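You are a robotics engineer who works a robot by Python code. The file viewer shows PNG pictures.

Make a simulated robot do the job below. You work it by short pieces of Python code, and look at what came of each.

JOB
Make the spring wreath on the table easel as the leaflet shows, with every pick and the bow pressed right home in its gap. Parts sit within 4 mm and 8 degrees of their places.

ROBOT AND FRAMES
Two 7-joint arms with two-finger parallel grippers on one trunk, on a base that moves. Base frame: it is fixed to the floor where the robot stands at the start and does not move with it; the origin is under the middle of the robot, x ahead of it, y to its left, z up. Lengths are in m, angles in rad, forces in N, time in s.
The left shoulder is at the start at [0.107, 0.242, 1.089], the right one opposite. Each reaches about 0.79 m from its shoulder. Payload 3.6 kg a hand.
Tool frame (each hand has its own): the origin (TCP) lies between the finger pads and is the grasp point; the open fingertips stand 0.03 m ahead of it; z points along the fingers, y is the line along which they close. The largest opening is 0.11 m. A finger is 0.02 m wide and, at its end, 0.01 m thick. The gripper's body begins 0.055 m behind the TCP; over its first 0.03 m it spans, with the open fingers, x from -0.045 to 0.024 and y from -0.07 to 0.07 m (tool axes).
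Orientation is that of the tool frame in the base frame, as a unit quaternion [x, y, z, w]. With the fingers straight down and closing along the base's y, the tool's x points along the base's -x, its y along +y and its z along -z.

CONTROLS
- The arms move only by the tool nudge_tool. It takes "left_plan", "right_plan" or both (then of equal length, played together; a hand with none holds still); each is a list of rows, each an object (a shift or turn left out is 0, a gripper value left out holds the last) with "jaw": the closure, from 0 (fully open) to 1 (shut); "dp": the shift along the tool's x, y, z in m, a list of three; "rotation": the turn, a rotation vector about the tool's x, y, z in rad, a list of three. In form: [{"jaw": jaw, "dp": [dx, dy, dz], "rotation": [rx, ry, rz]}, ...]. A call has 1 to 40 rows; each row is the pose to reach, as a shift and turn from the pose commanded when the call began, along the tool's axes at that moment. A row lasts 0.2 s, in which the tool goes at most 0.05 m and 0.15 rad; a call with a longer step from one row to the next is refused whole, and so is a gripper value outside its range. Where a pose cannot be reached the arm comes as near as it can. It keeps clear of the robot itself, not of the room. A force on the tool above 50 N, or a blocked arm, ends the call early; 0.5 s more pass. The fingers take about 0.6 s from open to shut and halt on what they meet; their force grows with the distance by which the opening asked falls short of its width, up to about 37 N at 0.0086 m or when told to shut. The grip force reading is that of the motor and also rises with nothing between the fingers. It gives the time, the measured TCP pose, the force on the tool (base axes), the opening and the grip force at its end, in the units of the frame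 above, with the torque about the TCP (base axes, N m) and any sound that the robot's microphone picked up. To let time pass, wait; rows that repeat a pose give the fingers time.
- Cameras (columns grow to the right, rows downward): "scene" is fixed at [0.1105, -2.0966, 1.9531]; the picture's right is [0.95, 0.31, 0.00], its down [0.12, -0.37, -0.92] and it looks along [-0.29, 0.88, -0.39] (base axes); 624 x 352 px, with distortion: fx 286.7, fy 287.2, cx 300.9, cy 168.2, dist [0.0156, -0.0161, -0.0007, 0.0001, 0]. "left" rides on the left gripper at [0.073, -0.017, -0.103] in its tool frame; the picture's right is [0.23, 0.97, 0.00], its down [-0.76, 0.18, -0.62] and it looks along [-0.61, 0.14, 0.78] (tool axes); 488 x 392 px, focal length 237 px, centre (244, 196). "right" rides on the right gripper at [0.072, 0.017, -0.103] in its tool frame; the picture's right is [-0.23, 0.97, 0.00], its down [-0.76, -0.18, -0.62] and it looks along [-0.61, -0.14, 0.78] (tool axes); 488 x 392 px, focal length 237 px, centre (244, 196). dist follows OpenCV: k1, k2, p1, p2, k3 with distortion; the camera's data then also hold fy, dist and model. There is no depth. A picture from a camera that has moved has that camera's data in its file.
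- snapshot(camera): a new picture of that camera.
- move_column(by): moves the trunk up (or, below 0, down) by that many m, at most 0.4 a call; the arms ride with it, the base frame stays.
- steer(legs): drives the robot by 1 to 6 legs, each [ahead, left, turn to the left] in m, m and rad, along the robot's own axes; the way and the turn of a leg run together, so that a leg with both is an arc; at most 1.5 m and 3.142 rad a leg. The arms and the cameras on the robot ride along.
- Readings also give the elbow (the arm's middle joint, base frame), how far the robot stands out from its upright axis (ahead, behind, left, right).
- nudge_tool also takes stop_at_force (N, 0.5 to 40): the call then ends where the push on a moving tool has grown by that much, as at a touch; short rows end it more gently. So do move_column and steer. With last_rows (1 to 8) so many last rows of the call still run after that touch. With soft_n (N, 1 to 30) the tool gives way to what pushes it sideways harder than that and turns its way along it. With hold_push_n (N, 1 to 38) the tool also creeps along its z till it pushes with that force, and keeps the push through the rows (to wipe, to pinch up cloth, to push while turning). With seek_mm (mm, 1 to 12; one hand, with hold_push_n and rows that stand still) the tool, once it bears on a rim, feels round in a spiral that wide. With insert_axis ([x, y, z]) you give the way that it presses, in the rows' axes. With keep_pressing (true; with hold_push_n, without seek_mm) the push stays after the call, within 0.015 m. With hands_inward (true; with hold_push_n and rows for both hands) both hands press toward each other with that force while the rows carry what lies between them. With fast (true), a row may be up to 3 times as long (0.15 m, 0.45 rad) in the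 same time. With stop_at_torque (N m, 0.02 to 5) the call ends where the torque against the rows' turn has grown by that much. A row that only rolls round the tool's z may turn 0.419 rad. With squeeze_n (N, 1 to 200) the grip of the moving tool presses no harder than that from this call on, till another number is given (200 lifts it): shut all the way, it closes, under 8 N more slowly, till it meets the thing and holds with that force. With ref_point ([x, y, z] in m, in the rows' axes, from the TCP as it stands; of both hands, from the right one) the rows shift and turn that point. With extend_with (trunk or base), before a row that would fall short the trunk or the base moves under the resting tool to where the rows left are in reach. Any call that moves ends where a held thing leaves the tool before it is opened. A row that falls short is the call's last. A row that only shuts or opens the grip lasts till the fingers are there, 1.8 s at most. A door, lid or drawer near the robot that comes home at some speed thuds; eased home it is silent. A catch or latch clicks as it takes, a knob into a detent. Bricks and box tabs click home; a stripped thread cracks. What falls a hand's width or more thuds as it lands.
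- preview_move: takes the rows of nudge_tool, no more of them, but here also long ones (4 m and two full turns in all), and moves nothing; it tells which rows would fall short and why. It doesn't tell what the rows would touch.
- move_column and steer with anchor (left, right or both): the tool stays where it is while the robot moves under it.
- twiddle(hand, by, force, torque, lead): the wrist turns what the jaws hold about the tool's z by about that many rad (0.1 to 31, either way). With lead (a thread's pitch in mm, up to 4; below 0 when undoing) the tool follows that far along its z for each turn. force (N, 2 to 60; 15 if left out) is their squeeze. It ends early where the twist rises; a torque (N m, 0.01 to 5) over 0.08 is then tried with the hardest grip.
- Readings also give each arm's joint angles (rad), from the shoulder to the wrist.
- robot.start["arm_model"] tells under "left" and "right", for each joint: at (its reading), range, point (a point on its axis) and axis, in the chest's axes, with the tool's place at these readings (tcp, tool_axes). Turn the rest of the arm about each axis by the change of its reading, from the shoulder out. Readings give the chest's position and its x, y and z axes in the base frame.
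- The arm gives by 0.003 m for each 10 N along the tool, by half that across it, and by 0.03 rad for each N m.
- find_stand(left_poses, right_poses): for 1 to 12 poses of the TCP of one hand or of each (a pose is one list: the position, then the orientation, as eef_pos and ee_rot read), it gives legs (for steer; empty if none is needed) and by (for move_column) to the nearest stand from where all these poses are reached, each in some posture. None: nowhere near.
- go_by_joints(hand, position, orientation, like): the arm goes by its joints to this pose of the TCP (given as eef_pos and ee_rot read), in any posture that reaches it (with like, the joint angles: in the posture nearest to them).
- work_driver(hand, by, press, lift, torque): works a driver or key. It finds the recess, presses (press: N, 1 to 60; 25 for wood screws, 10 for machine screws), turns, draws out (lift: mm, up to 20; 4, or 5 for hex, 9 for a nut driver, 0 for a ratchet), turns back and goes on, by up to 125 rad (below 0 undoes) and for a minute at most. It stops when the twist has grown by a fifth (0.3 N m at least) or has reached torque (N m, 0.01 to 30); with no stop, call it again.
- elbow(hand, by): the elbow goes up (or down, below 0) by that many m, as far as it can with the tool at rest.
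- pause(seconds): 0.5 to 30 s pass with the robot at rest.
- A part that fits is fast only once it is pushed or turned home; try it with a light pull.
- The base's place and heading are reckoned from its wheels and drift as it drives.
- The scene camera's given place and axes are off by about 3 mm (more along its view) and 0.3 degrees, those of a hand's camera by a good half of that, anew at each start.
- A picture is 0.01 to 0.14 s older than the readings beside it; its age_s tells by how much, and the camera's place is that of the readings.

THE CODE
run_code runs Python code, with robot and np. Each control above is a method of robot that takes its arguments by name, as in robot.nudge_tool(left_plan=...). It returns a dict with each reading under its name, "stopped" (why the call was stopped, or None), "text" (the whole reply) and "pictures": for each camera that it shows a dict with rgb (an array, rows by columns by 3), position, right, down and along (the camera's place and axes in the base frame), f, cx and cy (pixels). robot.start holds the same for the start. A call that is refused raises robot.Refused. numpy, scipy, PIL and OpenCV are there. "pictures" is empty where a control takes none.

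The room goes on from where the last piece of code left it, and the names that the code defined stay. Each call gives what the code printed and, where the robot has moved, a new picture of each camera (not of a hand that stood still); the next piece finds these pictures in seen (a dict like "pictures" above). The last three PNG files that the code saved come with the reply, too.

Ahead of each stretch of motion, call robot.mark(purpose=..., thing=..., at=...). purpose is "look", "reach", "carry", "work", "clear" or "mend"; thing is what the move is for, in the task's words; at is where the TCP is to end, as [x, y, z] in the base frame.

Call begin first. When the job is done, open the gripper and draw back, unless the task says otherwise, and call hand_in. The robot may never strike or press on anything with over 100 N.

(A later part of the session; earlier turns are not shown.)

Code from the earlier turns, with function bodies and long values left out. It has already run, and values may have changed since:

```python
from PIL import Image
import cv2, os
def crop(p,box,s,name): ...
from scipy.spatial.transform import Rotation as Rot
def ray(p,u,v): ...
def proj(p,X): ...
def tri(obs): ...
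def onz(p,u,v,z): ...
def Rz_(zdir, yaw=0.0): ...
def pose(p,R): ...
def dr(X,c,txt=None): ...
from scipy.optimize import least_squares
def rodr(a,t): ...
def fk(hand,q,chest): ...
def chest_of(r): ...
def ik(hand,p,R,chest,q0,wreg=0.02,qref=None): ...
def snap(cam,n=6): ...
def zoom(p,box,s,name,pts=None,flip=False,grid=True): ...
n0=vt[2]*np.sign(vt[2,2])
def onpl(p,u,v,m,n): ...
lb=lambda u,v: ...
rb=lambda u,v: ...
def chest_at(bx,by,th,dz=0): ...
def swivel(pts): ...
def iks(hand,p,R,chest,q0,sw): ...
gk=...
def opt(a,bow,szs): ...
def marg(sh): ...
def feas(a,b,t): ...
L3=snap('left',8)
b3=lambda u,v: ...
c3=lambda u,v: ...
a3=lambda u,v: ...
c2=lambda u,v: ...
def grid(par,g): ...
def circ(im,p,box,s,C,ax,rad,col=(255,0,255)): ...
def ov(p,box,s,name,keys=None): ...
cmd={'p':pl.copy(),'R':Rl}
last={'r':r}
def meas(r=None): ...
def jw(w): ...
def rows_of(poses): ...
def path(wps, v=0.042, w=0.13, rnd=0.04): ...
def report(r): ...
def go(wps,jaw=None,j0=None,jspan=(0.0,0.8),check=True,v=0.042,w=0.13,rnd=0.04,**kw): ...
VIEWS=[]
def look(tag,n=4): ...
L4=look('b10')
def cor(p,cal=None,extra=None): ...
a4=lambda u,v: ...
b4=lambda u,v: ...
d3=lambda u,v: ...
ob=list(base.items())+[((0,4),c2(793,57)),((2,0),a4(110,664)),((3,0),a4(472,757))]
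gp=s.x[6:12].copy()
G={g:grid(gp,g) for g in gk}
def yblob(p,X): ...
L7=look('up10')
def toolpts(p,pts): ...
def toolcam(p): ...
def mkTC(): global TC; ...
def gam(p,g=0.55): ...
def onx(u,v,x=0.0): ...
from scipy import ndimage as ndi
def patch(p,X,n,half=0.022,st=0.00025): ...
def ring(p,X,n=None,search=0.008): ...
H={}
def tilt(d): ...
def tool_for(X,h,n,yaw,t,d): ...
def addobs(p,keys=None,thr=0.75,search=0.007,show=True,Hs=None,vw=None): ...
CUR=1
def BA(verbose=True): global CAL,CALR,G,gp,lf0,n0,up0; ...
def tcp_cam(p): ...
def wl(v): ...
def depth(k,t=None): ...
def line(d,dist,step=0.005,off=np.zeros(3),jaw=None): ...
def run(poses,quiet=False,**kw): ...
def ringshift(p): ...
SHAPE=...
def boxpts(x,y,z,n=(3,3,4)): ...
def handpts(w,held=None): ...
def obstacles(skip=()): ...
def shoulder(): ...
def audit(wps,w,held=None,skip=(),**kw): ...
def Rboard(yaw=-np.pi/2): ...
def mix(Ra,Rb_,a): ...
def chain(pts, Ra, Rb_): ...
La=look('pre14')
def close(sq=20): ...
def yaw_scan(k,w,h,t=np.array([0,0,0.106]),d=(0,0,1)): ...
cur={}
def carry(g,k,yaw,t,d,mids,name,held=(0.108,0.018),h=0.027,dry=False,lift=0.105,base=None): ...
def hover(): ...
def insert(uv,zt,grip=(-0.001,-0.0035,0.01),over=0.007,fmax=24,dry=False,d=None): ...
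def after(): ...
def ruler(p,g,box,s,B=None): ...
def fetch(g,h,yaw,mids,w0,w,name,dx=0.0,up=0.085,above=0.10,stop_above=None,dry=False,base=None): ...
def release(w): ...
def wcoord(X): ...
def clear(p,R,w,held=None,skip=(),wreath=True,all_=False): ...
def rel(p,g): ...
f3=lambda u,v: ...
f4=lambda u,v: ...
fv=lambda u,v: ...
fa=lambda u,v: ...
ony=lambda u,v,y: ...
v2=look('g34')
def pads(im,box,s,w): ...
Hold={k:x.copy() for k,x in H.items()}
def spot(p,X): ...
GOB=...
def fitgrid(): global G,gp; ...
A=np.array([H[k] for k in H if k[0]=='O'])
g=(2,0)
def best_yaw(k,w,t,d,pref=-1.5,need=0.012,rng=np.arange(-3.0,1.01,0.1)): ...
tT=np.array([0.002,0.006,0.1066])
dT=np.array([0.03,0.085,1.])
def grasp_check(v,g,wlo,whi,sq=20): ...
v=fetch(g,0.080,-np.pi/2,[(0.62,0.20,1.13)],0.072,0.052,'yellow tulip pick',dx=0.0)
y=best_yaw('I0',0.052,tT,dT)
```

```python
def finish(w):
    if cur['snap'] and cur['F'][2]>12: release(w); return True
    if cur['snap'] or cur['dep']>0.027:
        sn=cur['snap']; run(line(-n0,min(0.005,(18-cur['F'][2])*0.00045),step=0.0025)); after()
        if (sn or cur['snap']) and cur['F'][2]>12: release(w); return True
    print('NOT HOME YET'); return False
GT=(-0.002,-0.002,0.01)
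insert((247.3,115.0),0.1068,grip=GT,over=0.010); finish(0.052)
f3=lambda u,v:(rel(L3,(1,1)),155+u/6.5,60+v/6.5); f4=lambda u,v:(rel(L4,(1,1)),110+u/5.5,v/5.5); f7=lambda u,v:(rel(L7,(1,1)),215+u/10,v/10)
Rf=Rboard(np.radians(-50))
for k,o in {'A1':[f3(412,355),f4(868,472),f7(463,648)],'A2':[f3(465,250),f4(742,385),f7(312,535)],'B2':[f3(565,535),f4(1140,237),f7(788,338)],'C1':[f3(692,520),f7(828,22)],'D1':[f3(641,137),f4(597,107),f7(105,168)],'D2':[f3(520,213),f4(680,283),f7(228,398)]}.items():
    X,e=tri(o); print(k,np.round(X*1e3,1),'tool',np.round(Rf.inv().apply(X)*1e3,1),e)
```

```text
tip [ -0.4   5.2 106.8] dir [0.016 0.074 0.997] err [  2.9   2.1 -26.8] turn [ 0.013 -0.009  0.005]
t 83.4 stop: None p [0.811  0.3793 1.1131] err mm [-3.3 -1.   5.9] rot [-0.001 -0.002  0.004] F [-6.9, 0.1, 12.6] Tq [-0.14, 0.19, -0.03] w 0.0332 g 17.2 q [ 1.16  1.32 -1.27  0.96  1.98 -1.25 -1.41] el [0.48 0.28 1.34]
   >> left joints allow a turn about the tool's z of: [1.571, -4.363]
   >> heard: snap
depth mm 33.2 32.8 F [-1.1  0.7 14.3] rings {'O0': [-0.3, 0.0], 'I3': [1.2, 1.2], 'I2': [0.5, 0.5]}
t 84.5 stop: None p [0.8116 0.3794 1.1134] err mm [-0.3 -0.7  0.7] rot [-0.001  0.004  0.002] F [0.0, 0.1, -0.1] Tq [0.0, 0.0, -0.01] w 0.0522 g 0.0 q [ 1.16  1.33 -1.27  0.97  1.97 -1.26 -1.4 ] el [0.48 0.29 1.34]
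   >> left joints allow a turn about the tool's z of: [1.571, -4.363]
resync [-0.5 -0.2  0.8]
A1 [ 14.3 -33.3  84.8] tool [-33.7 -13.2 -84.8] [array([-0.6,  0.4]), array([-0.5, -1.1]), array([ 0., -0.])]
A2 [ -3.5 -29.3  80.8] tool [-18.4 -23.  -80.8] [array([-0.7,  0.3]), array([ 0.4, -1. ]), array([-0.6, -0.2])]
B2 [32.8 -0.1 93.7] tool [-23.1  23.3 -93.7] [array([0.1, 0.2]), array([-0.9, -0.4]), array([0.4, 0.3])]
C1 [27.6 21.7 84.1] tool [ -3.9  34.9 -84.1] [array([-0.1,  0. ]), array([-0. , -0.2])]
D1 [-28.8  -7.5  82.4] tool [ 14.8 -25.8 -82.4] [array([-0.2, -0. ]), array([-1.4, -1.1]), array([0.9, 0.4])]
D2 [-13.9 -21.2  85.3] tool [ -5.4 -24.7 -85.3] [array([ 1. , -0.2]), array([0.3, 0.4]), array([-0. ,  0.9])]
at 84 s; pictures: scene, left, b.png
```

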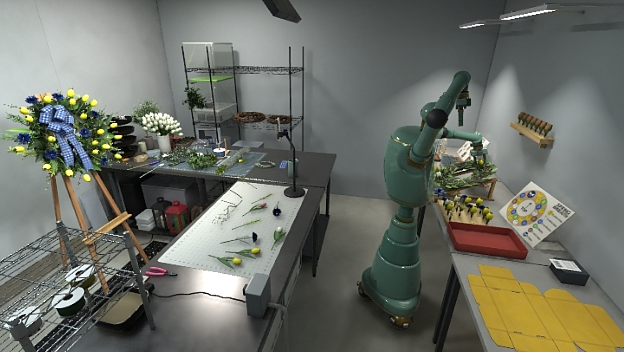

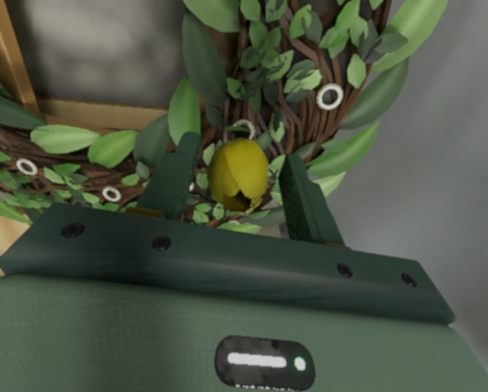

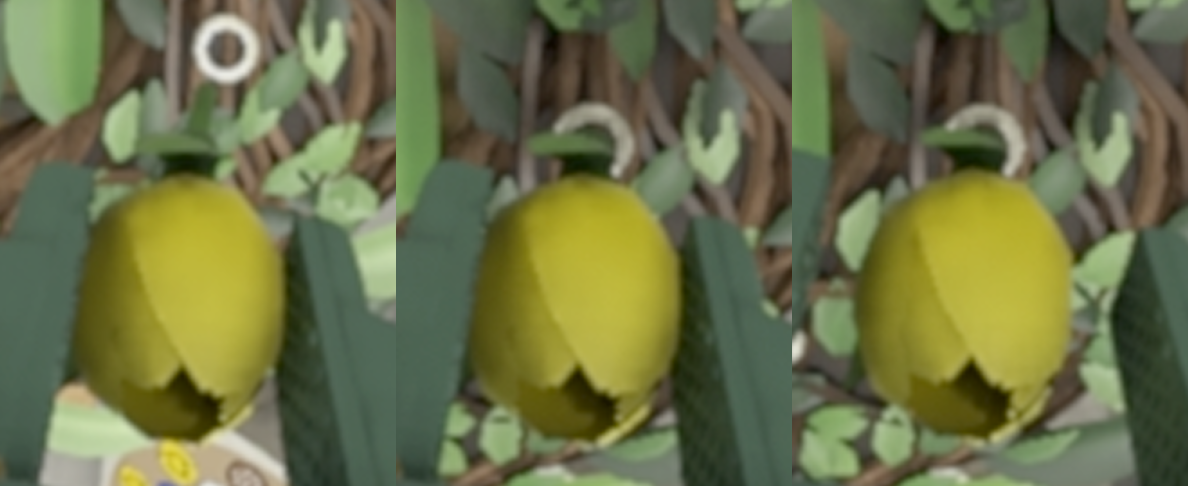

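```python
SEAT=0.033
def fetch(g,h,yaw,mids,w0,w,name,dx=0.0,up=0.085,above=0.10,stop_above=None,dry=False,base=None,off=(0,0)):
    B=G[g] if base is None else base
    Rg_=Rboard(yaw); pg=B+[dx,0,h]+Rg_.apply([off[0],off[1],0])
    wps=chain([cmd['p']+up*n0]+[np.array(m) for m in mids]+[pg+[0,0,above]],cmd['R'],Rg_)
    wps+=[(pg+[0,0,stop_above or 0],Rg_)]
    audit(wps,w,skip=(g,cur['k'],'bowp' if base is not None else None),rnd=0.03)
    if dry: go(wps,check='only',rnd=0.03); return
    robot.mark(purpose='reach',thing=name,at=pg.tolist())
    go(wps,jaw=jw(w),j0=jw(w0),jspan=(0.3,0.6),rnd=0.03)
    v=look('pre%s'%(g,)); pc,Rc=tcp_cam(v); print('cam-cmd',np.round((pc-cmd['p'])*1e3,1)); return v
g=(1,1)
v=fetch(g,0.089,np.radians(-50),[(0.71,0.12,1.15)],0.052,0.075,'fern pick',off=(-0.005,0.0046))
grasp_check(v,g,0.055,0.066)
v2=VIEWS[-1]; im=zoom(gam(v2,0.7),(165,100,325,240),7,None); pads(im,np.array([165,100]),7,last['r']['left_gripper_width']/2); Image.fromarray(im).save('a.png')
pc,Rc=tcp_cam(v2); print('hole in tool',Rc.inv().apply(G[g]-pc))
```

```text
20 rows; wrist-shoulder 0.332 0.553 clear [(0.012, (2, 1)), (0.01, (2, 1)), (0.01, (2, 1))]
t 88.8 stop: None p [ 0.6358 -0.1172  0.9457] err mm [-0.8 -1.2 -1.3] rot [0.002 0.004 0.002] F [-0.5, -0.9, 0.4] Tq [-0.02, 0.03, 0.01] w 0.0751 g 0.0 q [ 0.96  0.7  -1.58  1.88  1.44 -1.6   1.09] el [0.57 0.15 1.22]
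   >> left joints allow a turn about the tool's z of: [4.014, -1.92]
cam-cmd [-1.2 -1.3 -0.2]
t 90.1 stop: None p [ 0.6367 -0.1159  0.9458] err mm [ 0.1  0.1 -1.2] rot [-0.001 -0.002 -0.   ] F [-0.5, -0.3, 0.8] Tq [0.02, 0.03, 0.05] w 0.0604 g 17.7 q [ 0.96  0.7  -1.58  1.88  1.44 -1.6   1.09] el [0.57 0.15 1.22]
   >> left joints allow a turn about the tool's z of: [4.014, -1.92]
grasp height 0.0879457555582509
hole in tool [ 0.006  -0.0049  0.0881]
at 90 s; pictures: scene, left, c.png, a.png
```

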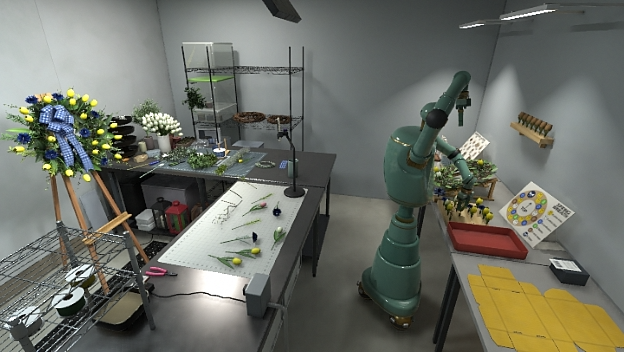

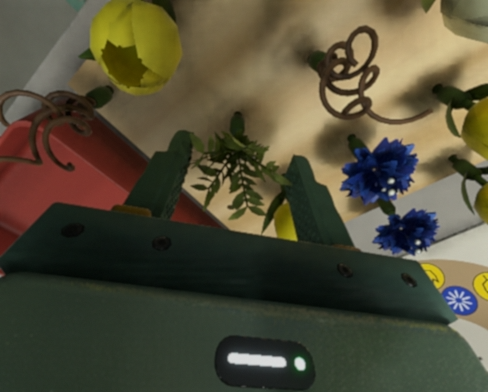

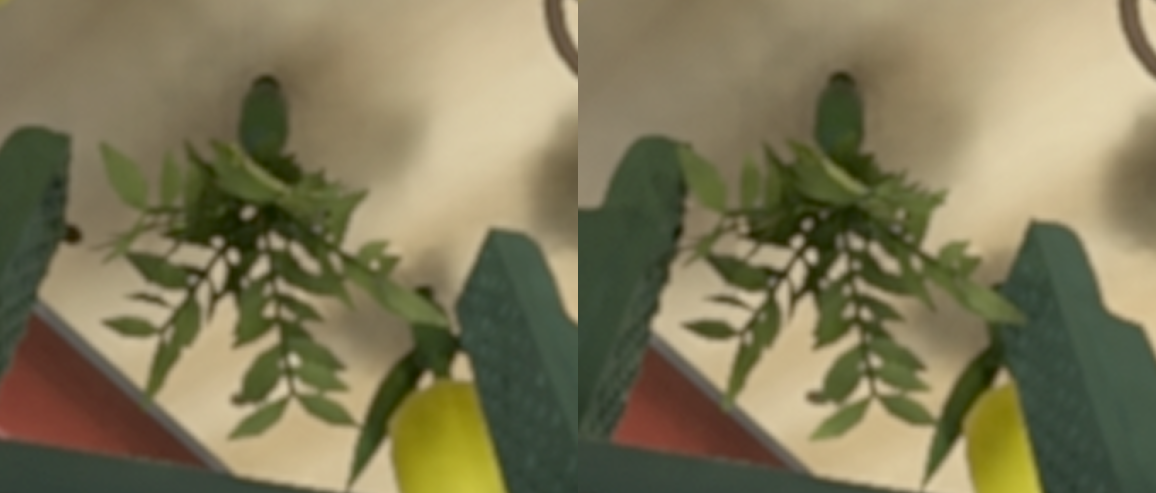

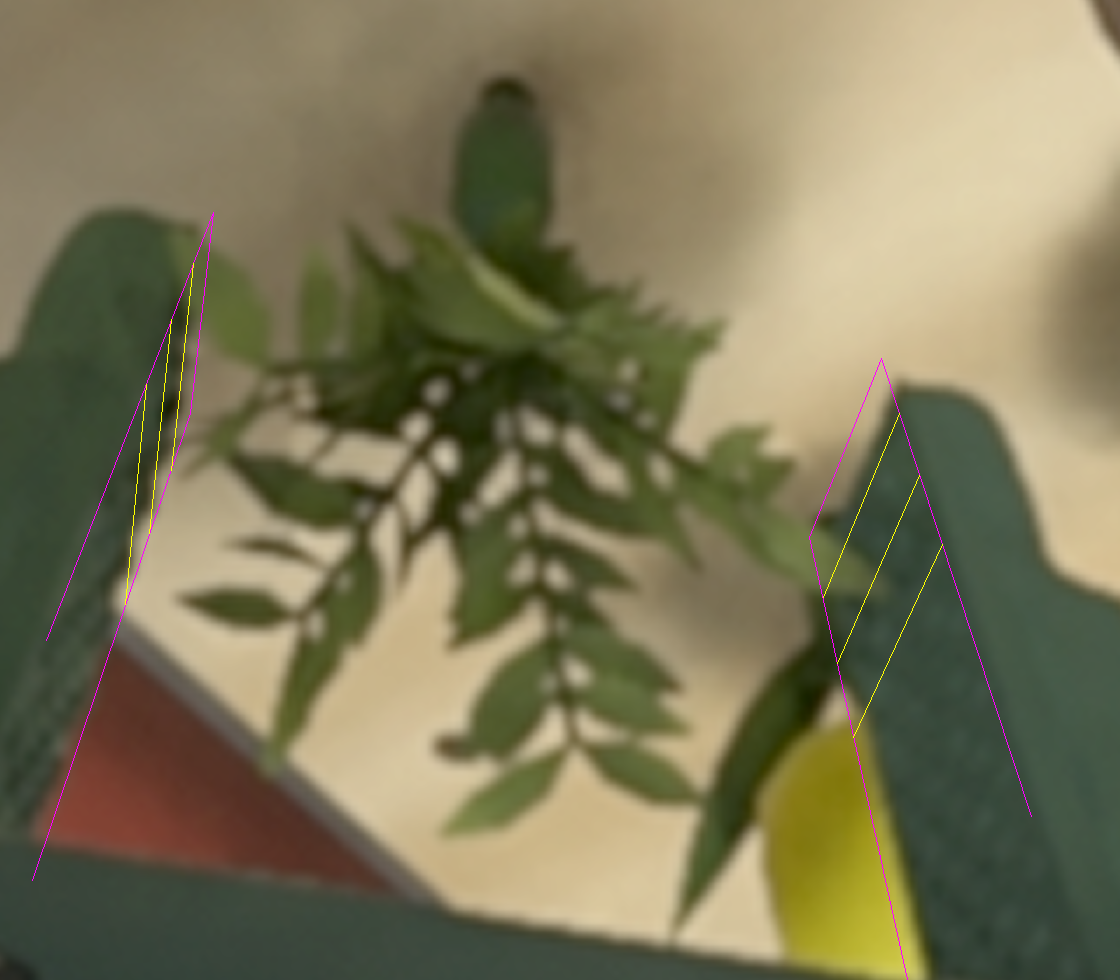

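```python
tF=np.array([0.0045,-0.005,0.1147]); dF=np.array([0.015,0,1.])
y=best_yaw('O1',0.072,tF,dF,pref=-1.0,need=0.02)
carry(g,'O1',y,tF,dF,[(0.72,0.09,1.17),0.05],'fern pick',held=(0.116,0.035),lift=0.15)
```

```text
yaw -1.0 clear 0.045
19 rows; wrist-shoulder 0.325 0.499 clear [(0.01, (2, 1)), (0.014, (1, 2)), (0.021, 'wreath')]
t 94.4 stop: None p [0.8113 0.3151 1.185 ] err mm [-0.7  0.2 -0.4] rot [-0.    -0.004  0.001] F [0.0, 0.3, 0.1] Tq [-0.02, -0.03, -0.02] w 0.0604 g 18.2 q [ 1.23  1.47 -1.21  1.4   1.85 -1.34 -0.54] el [0.44 0.3  1.36]
   >> left joints allow a turn about the tool's z of: [2.443, -3.491]
ring seen minus model [-0.  -1.5  0. ] 0.89 others {'O0': [-0.0, -1.5], 'O1': [-0.0, -1.5], 'I1': [0.3, -1.8], 'O2': [0.2, -1.3], 'I2': [0.2, -1.8]}
tip rel ring [-0.4  1.1 27.2] tip px [237.5302 104.0661]
at 94 s; pictures: scene, left, a.png
```

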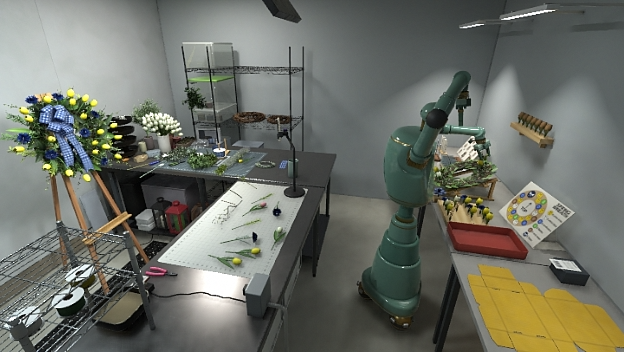

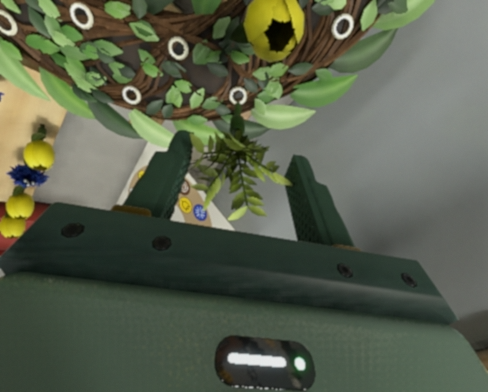

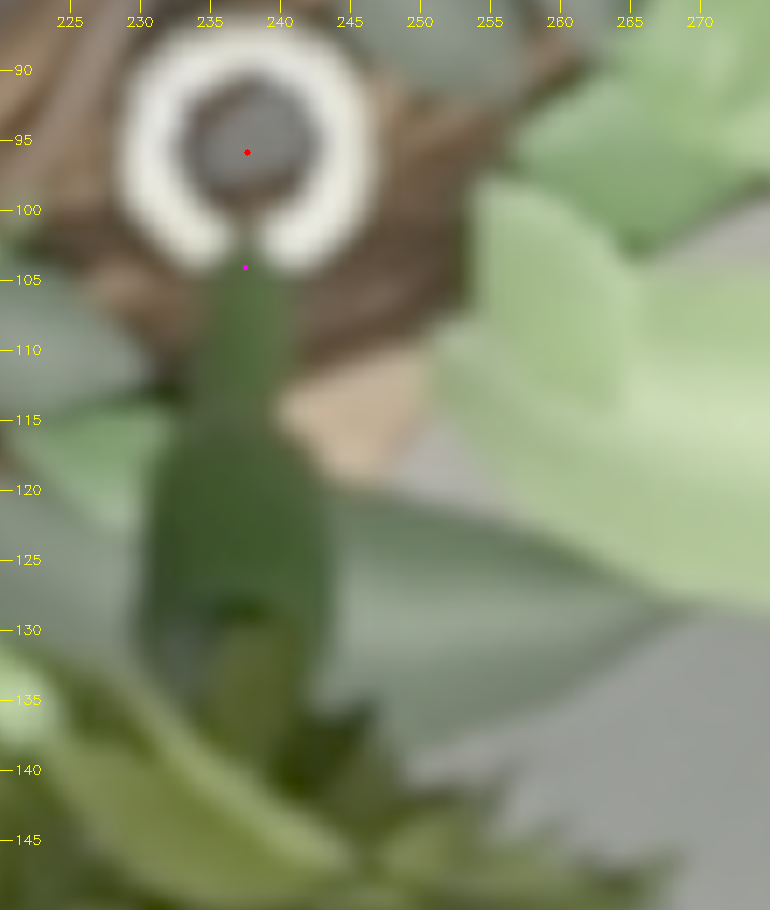

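```python
insert((237.6,104.0),0.1147,d=(0.015,0,1),over=0.0075); finish(0.072)
vg=[v for v in VIEWS if v['tag']=='g34'][-1]
def topview(p,B,h,half=0.04,px=400):
    t=np.linspace(-half,half,px); A,Bb=np.meshgrid(t,t,indexing='ij')
    X=B+np.stack([-A,-Bb,np.full_like(A,h)],-1); uv=proj(p,X).astype(np.float32)
    im=cv2.remap(gam(p,0.55)['rgb'],uv[...,0],uv[...,1],cv2.INTER_CUBIC)
    c=px//2
    for rr in (0.01,0.02,0.03): cv2.circle(im,(c,c),int(rr/half*c),(255,255,0),1)
    return im
v34=[v for v in VIEWS if v['tag']=='pre34b'][0]; v11=[v for v in VIEWS if v['tag']=='pre(1, 1)'][0]
Image.fromarray(np.vstack([np.hstack([topview(cor(p),G[g_],0.052) for p,g_ in row]) for row in ([(v34,(2,4)),(vg,(2,4)),(La,(2,4))],[(L3,(0,3)),(v11,(2,2)),(v34,(2,2))])])).save('a.png')
```

```text
tip [  4.6  -5.  114.7] dir [0.015 0.    1.   ] err [  0.4  -1.1 -27.2] turn [-0.  0. -0.]
t 97.7 stop: None p [0.8365 0.3164 1.1296] err mm [-3.4  0.   5.9] rot [-0.    -0.004  0.001] F [-7.1, -0.7, 13.7] Tq [0.0, 0.1, -0.01] w 0.0604 g 18.0 q [ 1.15  1.34 -1.23  1.23  1.8  -1.19 -0.64] el [0.47 0.29 1.34]
   >> left joints allow a turn about the tool's z of: [2.269, -3.665]
   >> heard: snap
depth mm 33.1 34.0 F [-0.9 -0.  15.4] rings {'O0': [1.2, -1.5], 'I1': [1.5, -1.5], 'O2': [1.5, -1.3], 'I2': [1.5, -1.8]}
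t 98.8 stop: None p [0.8366 0.3155 1.1301] err mm [-0.7 -0.7  0.4] rot [-0.002 -0.002  0.003] F [0.4, -0.3, 0.0] Tq [-0.03, 0.0, -0.03] w 0.0717 g 0.0 q [ 1.15  1.35 -1.23  1.23  1.8  -1.19 -0.64] el [0.47 0.29 1.34]
   >> left joints allow a turn about the tool's z of: [2.269, -3.665]
resync [-0.1 -0.3 -0.3]
at 99 s; pictures: scene, left, b.png, a.png
```

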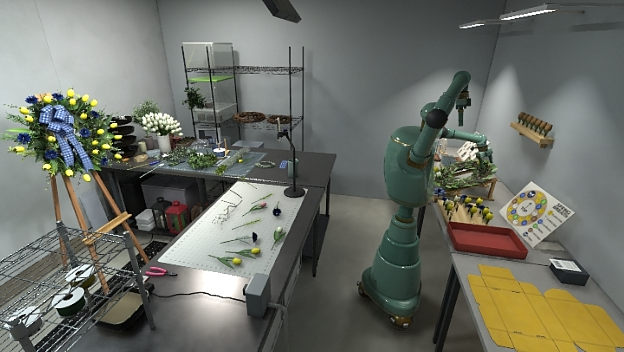

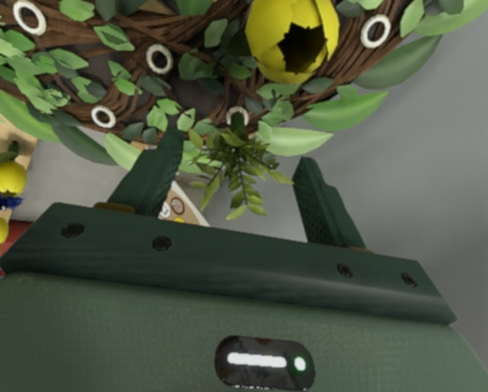

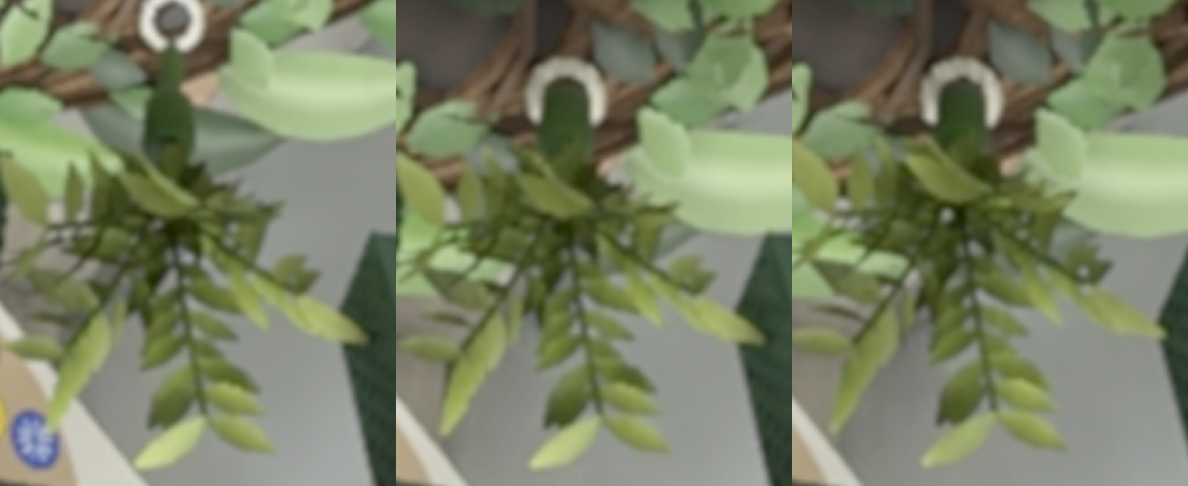

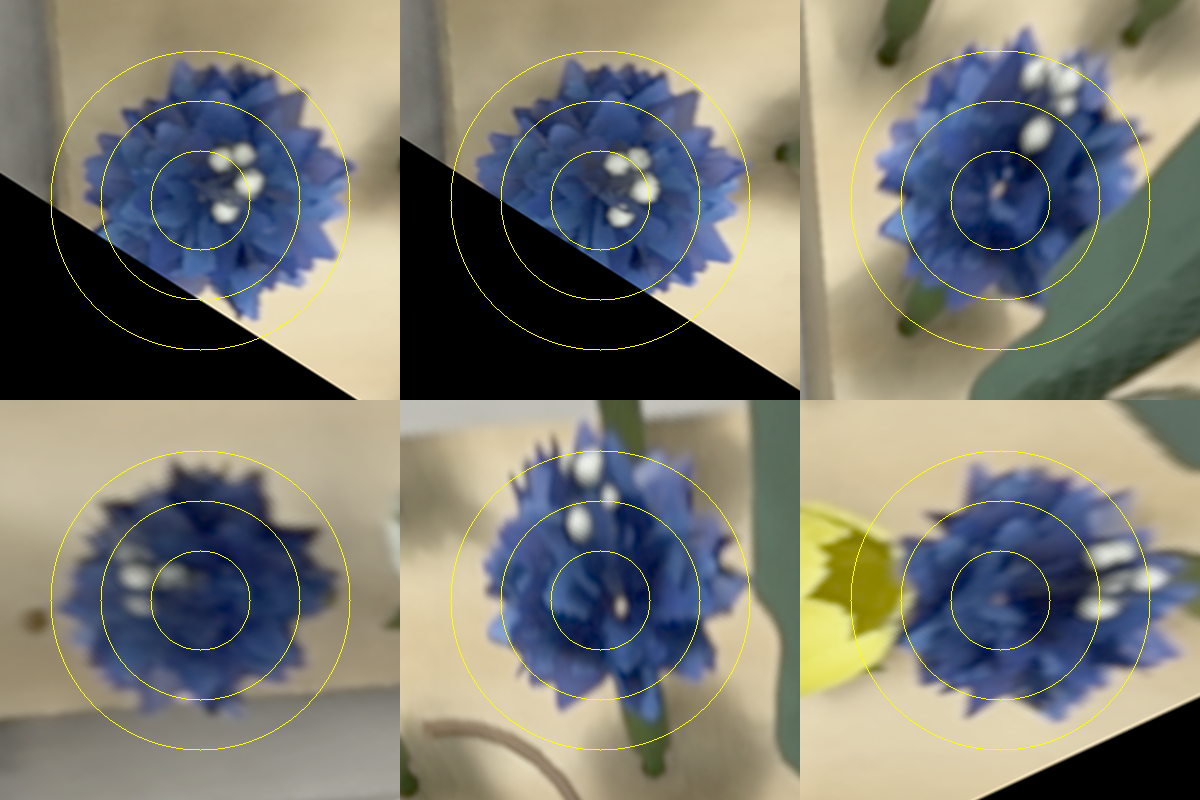

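```python
SHAPE.update(B=(0.04,0.075,0.027))
g=(3,2)
for y in (-40,-45,-50,-55): print(y,clear(G[g]+[0.001,-0.001,0.064],Rboard(np.radians(y)),0.066,skip=(g,),all_=True))
v=fetch(g,0.064,np.radians(-48),[(0.77,0.13,1.16)],0.072,0.066,'cornflower pick',off=(-0.002,0.0005),above=0.115)
grasp_check(v,g,0.035,0.06)
v2=VIEWS[-1]; pc,Rc=tcp_cam(v2); print('hole in tool',Rc.inv().apply(G[g]-pc))
```

```text
-40 [(0.009, (3, 1)), (0.012, (3, 3)), (0.021, (2, 2))]
-45 [(0.014, (3, 1)), (0.016, (2, 2)), (0.017, (3, 3))]
-50 [(0.012, (2, 2)), (0.019, (3, 1)), (0.021, (3, 3))]
-55 [(0.008, (2, 2)), (0.021, (3, 1)), (0.023, (2, 1))]
17 rows; wrist-shoulder 0.411 0.518 clear [(0.016, (3, 1)), (0.014, (2, 2)), (0.014, (2, 2))]
t 102.6 stop: None p [ 0.7752 -0.0365  0.9223] err mm [-0.4  0.3  0.3] rot [ 0.     0.    -0.003] F [0.5, 0.5, 0.3] Tq [-0.01, 0.0, 0.03] w 0.0661 g 0.2 q [ 1.    0.67 -1.47  1.31  1.58 -1.41  0.48] el [0.58 0.14 1.23]
   >> left joints allow a turn about the tool's z of: [3.491, -2.443]
cam-cmd [1.2 0.3 0.2]
t 105.1 stop: None p [ 0.7761 -0.0367  0.9226] err mm [0.5 0.1 0.6] rot [ 0.001  0.004 -0.003] F [-1.1, 0.2, 0.6] Tq [-0.02, -0.01, 0.02] w 0.0318 g 13.3 q [ 1.01  0.67 -1.47  1.31  1.58 -1.42  0.48] el [0.58 0.14 1.23]
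   >> left joints allow a turn about the tool's z of: [3.491, -2.443]
grasp height 0.06468099880354578
Traceback (most recent call last):
  File "code68", line 6, in <module>
    grasp_check(v,g,0.035,0.06)
    ~~~~~~~~~~~^^^^^^^^^^^^^^^^
  File "code63", line 12, in grasp_check
    assert wlo<r['left_gripper_width']<whi
           ^^^^^^^^^^^^^^^^^^^^^^^^^^^^^^^
AssertionError
at 105 s; pictures: scene, left, c.png
```

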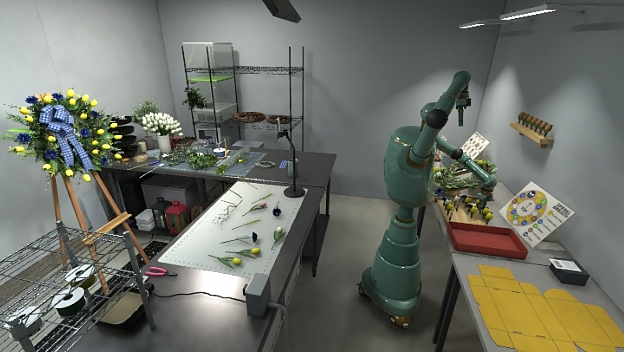

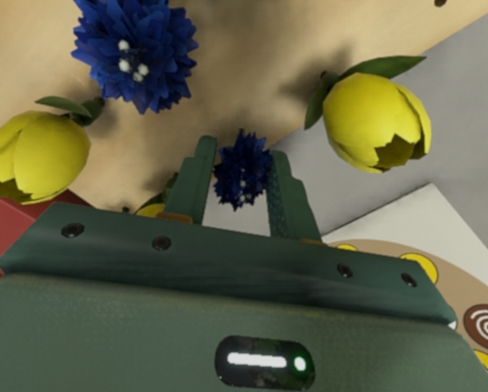

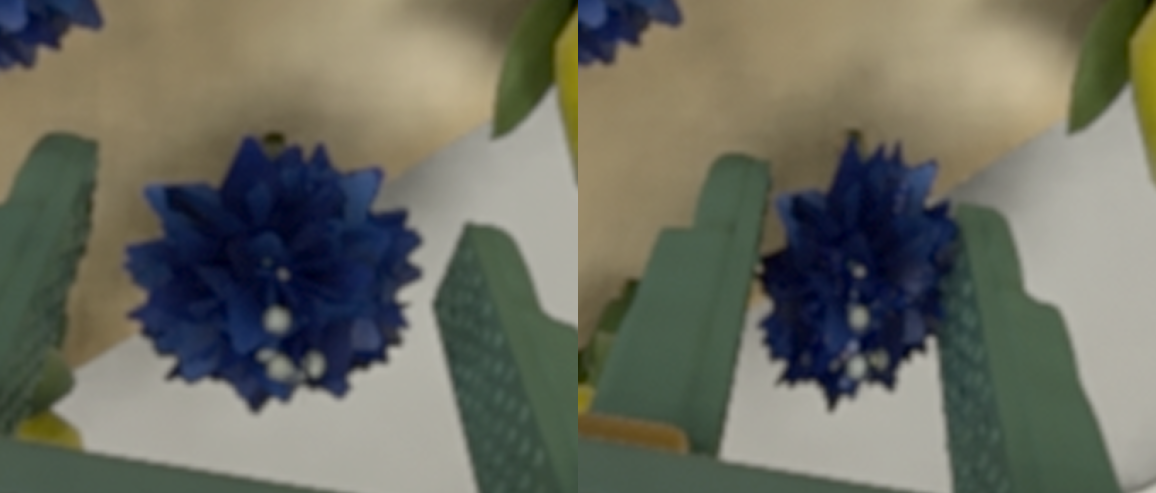

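```python
print(last['r']['text'])
robot.mark(purpose='mend',thing='cornflower pick (head squeezed too hard)',at=cmd['p'].tolist())
r=run([(cmd['p'].copy(),cmd['R'],jw(0.056))])
v3=look('open32')
Image.fromarray(np.hstack([zoom(gam(x,0.6),(180,105,305,230),3.2,None) for x in (v,VIEWS[-2],v3)])).save('c.png')
```

```text
t: 105.1
left_eef_pos: [0.7761, -0.0367, 0.9226]
left_ee_rot: [0.371, 0.929, 0.0, -0.002]
left_ft_force: [-1.1, 0.2, 0.6]
left_mean force: [0.01, 0.03, -0.04]
left_torque: [-0.02, -0.01, 0.02]
left_gripper_width: 0.0318
left_grip_force: 13.3
left_joint angles: [1.007, 0.667, -1.47, 1.307, 1.583, -1.417, 0.485]
left_elbow: [0.5845, 0.141, 1.2266]
right_eef_pos: [0.4438, -0.4202, 1.6072]
right_ee_rot: [0.075, 0.993, -0.006, 0.09]
right_ft_force: [1.0, -0.3, 0.1]
right_mean force: [0.05, 0.16, 0.01]
right_torque: [0.0, -0.01, -0.06]
right_gripper_width: 0.11
right_grip_force: 0.1
right_joint angles: [2.965, 0.614, -1.71, 1.665, -1.599, 2.625, -3.005]
right_elbow: [0.3023, -0.6355, 1.6386]
left joints allow a turn about the tool's z of: [3.491, -2.443]
trunk travel left (down, up): [-0.488, 0.275]
robot x, y, heading: [0.2719, -0.2255, -0.152]
stands out: [0.529, 0.309, 0.48, 0.466]
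chest position: [0.2827, -0.2289, 1.3747]
chest axes: [[0.9883, -0.1489, -0.032], [0.149, 0.9888, 0.0], [0.0316, -0.0047, 0.9995]]
t 105.6 stop: None p [ 0.7759 -0.0369  0.9225] err mm [ 0.3 -0.1  0.5] rot [ 0.001  0.004 -0.003] F [0.0, 0.1, -0.1] Tq [0.03, -0.01, -0.03] w 0.0564 g 0.0 q [ 1.01  0.67 -1.47  1.31  1.58 -1.42  0.48] el [0.58 0.14 1.23]
   >> left joints allow a turn about the tool's z of: [3.491, -2.443]
at 106 s; pictures: scene, left, c.png
```

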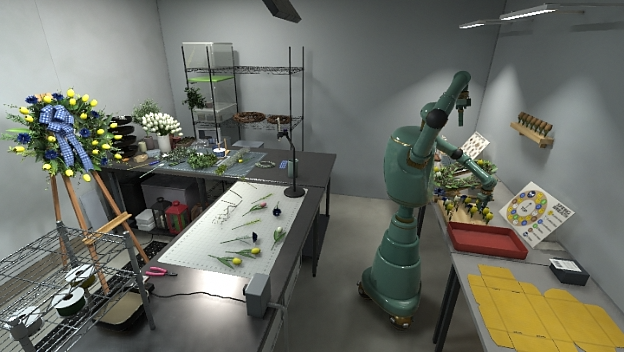

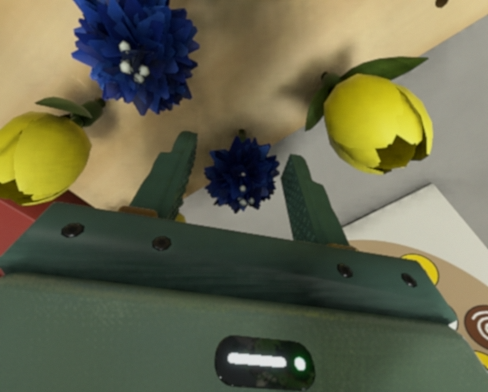

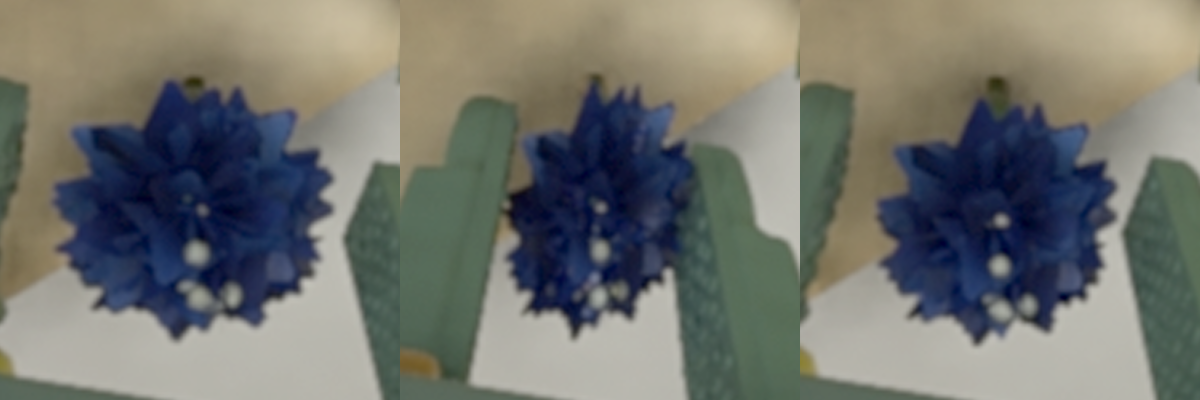

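```python
r=robot.pause(seconds=2.0); last['r']=r
v4=look('open32b')
Image.fromarray(np.hstack([zoom(gam(x,0.6),(180,105,305,230),3.2,None) for x in (v,v3,v4)])).save('c.png')
def bluew(p):
    im=p['rgb'].astype(float)[110:225,195:295]; m=(im[...,2]>1.35*im[...,0])&(im[...,2]>1.25*im[...,1])
    ys,xs=np.nonzero(m); return xs.max()-xs.min()+1,ys.max()-ys.min()+1,m.sum()
print([bluew(x) for x in (v,v3,v4)])
```

```text
[(np.int64(86), np.int64(79), np.int64(4390)), (np.int64(74), np.int64(74), np.int64(3526)), (np.int64(85), np.int64(77), np.int64(4183))]
at 108 s; pictures: scene, c.png
```

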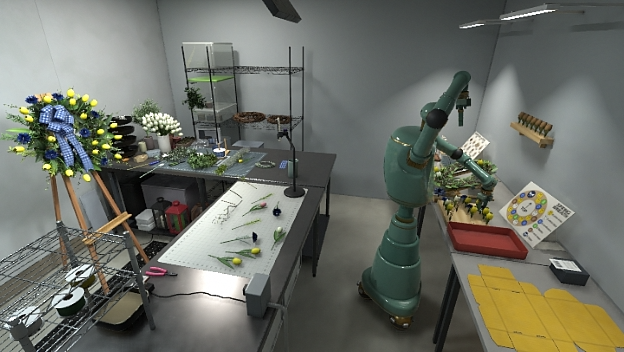

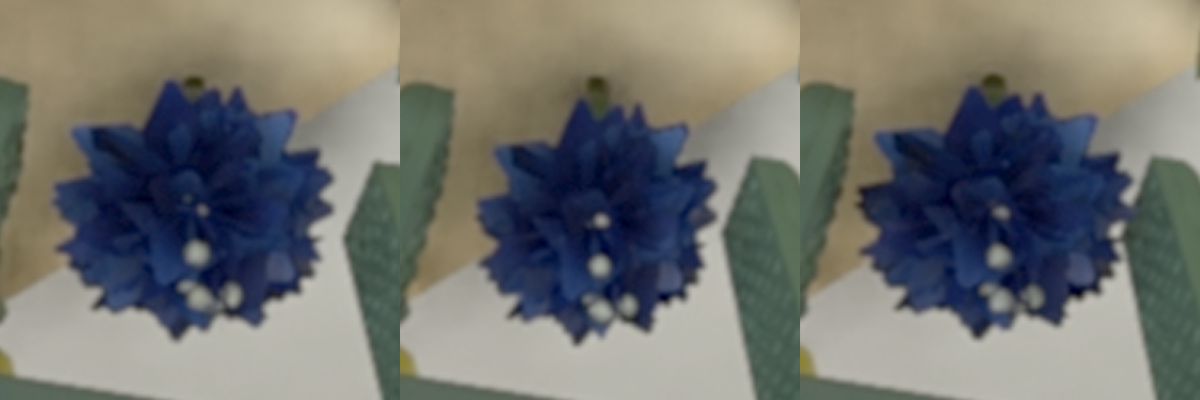

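```python
robot.mark(purpose='reach',thing='cornflower pick',at=cmd['p'].tolist())
r=run([(cmd['p'].copy(),cmd['R'],jw(0.029))],squeeze_n=15)
v2=look('g32'); pc,Rc=tcp_cam(v2); hz=Rc.inv().apply(G[g]-pc); print('hole in tool',hz)
zoom(gam(v2,0.6),(200,110,290,225),7,'c.png')
tB=np.array([hz[0],hz[1],0.0645+0.0267]); dB=np.array([0.0,0,1.])
y=best_yaw('I1',0.058,tB,dB,pref=-1.0,need=0.015)
carry(g,'I1',y,tB,dB,[(0.75,0.13,1.15),0.06],'cornflower pick',held=(0.093,0.027),lift=0.15,dry=True)
```

```text
t 108.7 stop: None p [ 0.775  -0.0368  0.9225] err mm [-0.6  0.   0.5] rot [0.004 0.    0.001] F [0.8, -0.3, -0.1] Tq [-0.04, -0.01, -0.04] w 0.0444 g 7.3 q [ 1.    0.67 -1.47  1.31  1.57 -1.42  0.5 ] el [0.58 0.14 1.23]
   >> left joints allow a turn about the tool's z of: [3.491, -2.443]
hole in tool [ 0.0017 -0.0006  0.0638]
yaw -2.5 clear 0.015
21 rows; wrist-shoulder 0.387 0.505 clear [(0.016, (3, 1)), (0.016, (3, 1)), (0.013, 'O1'), (0.012, 'O1')]
21 every row is in reach
at 109 s; pictures: scene, left, c.png
```

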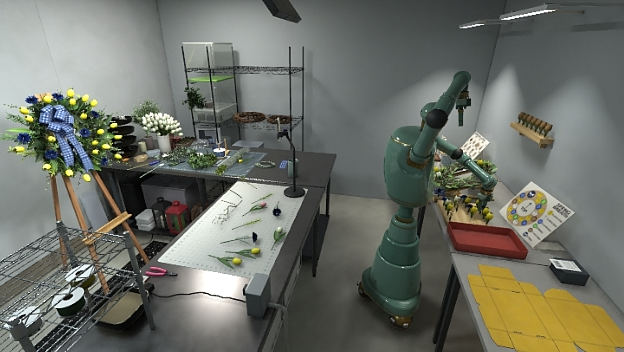

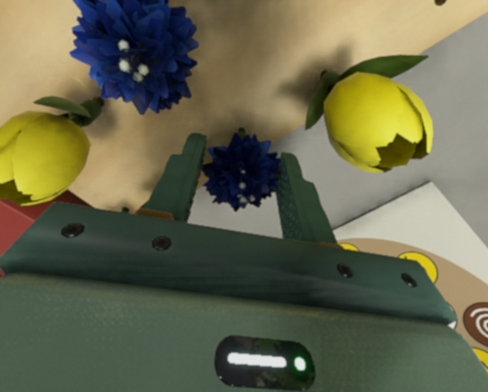

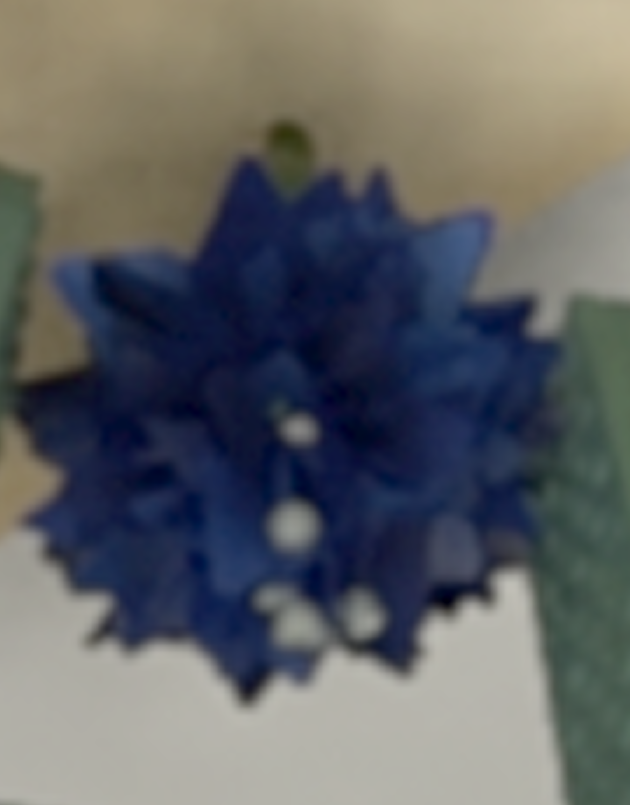

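```python
carry(g,'I1',-2.45,tB,dB,[(0.75,0.13,1.15),0.06],'cornflower pick',held=(0.093,0.027),lift=0.15)
```

```text
21 rows; wrist-shoulder 0.387 0.505 clear [(0.016, (3, 1)), (0.016, (3, 1)), (0.012, 'O1'), (0.011, 'O1')]
t 113.3 stop: None p [0.7552 0.3047 1.1345] err mm [-0.1 -0.2  0.6] rot [0.001 0.002 0.003] F [1.0, -0.2, 1.1] Tq [-0.03, 0.0, 0.01] w 0.0309 g 6.8 q [ 1.12  1.63 -1.32  1.65  1.74 -1.09 -1.93] el [0.4  0.32 1.37]
   >> left joints allow a turn about the tool's z of: [1.047, -4.887]
ring seen minus model [ 0.5 -0.3 -0. ] 0.97 others {'O3': [0.8, -0.0], 'I4': [1.5, -0.3], 'I1': [0.5, -0.3]}
tip rel ring [-0.4  1.5 28.9] tip px [241.3747 117.6139]
at 113 s; pictures: scene, left, a.png
```

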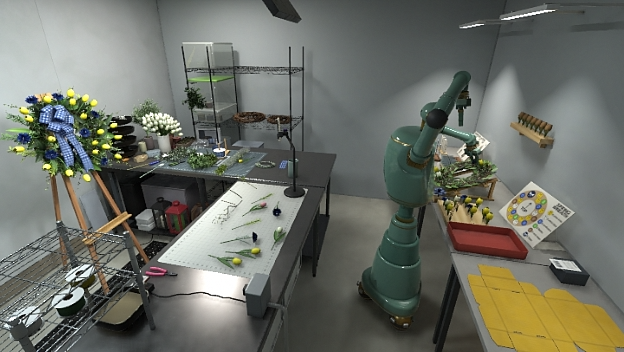

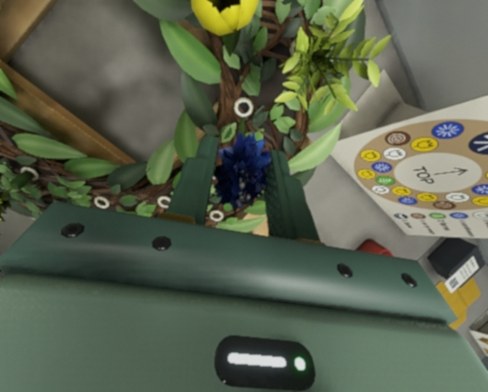

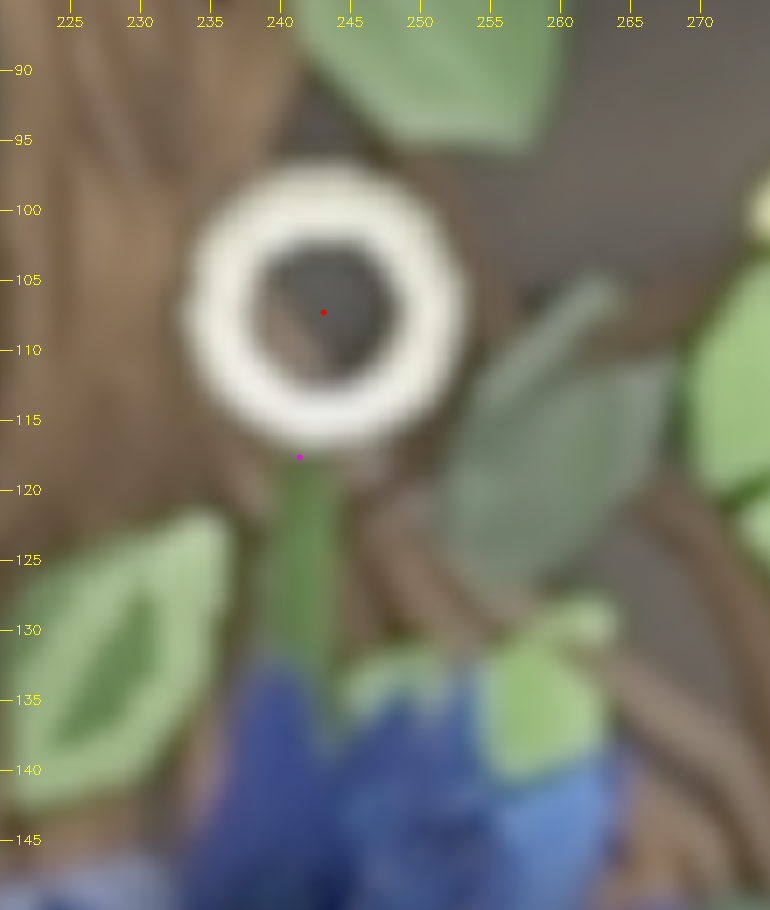

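```python
def insert(uv,zt,grip=(-0.001,-0.0035,0.01),over=0.007,fmax=24,dry=False,d=None,jaw=None):
    k=cur['k']; v=cur['v']; t=onpl(TC,uv[0],uv[1],np.array([0,0,zt]),np.array([0,0,1.])); d=(t-np.array(grip)) if d is None else np.array(d,float); d=d/np.linalg.norm(d)
    pc,Rc=tcp_cam(v)
    err=cur['ring']-(pc+Rc.apply(t))           # from the tip to the ring, as the camera sees it
    tip0=cmd['p']+cmd['R'].apply(t); goal=tip0+err; h=-err@n0
    a=cmd['R'].apply(d); ax=np.cross(a,-n0); dR=ax/np.linalg.norm(ax)*np.arcsin(np.linalg.norm(ax))
    print('tip',np.round(t*1e3,1),'dir',np.round(d,3),'err',wl(err),'turn',np.round(dR,3))
    hs=np.linspace(h,-SEAT-over,int(np.ceil((h+SEAT+over)/0.005))+1)[1:]; poses=[]
    lat=err+h*n0
    for x in hs:
        f=np.clip((h-x)/(h-0.008),0,1); R=Rot.from_rotvec(dR*f)*cmd['R']; poses.append((tip0+lat*f-(h-x)*n0-R.apply(t),R,jaw))
    if dry: return
    cur.update(t=t,d=d,goal=goal)
    robot.mark(purpose='work',thing=cur['name']+' into its gap',at=(poses[-1][0]+over*n0).tolist())
    r=run(poses,stop_at_force=fmax,quiet=True)
    if r['stopped']: cmd['p']=poses[-1][0]+n0*((meas(r)[0]-poses[-1][0])@n0)
    report(r); return after()
insert((241.8,120.0),0.0910,d=(0.01,0,1),over=0.0065,jaw=jw(0.026))
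```

```text
tip [-0.1  0.2 91. ] dir [0.01 0.   1.  ] err [  1.5   0.2 -29.1] turn [-0.006  0.008 -0.002]
t 116.5 stop: None p [0.7812 0.3093 1.0788] err mm [-3.9  0.9  6.7] rot [ 0.003 -0.003 -0.002] F [-4.5, 0.5, 10.5] Tq [0.02, 0.07, -0.02] w 0.0282 g 9.6 q [ 1.05  1.48 -1.36  1.45  1.71 -0.96 -2.03] el [0.43 0.31 1.35]
   >> left joints allow a turn about the tool's z of: [0.873, -4.887]
   >> heard: snap
depth mm 33.9 33.8 F [ 0.2  0.9 11.4] rings {}
at 117 s; pictures: scene, left, b.png
```

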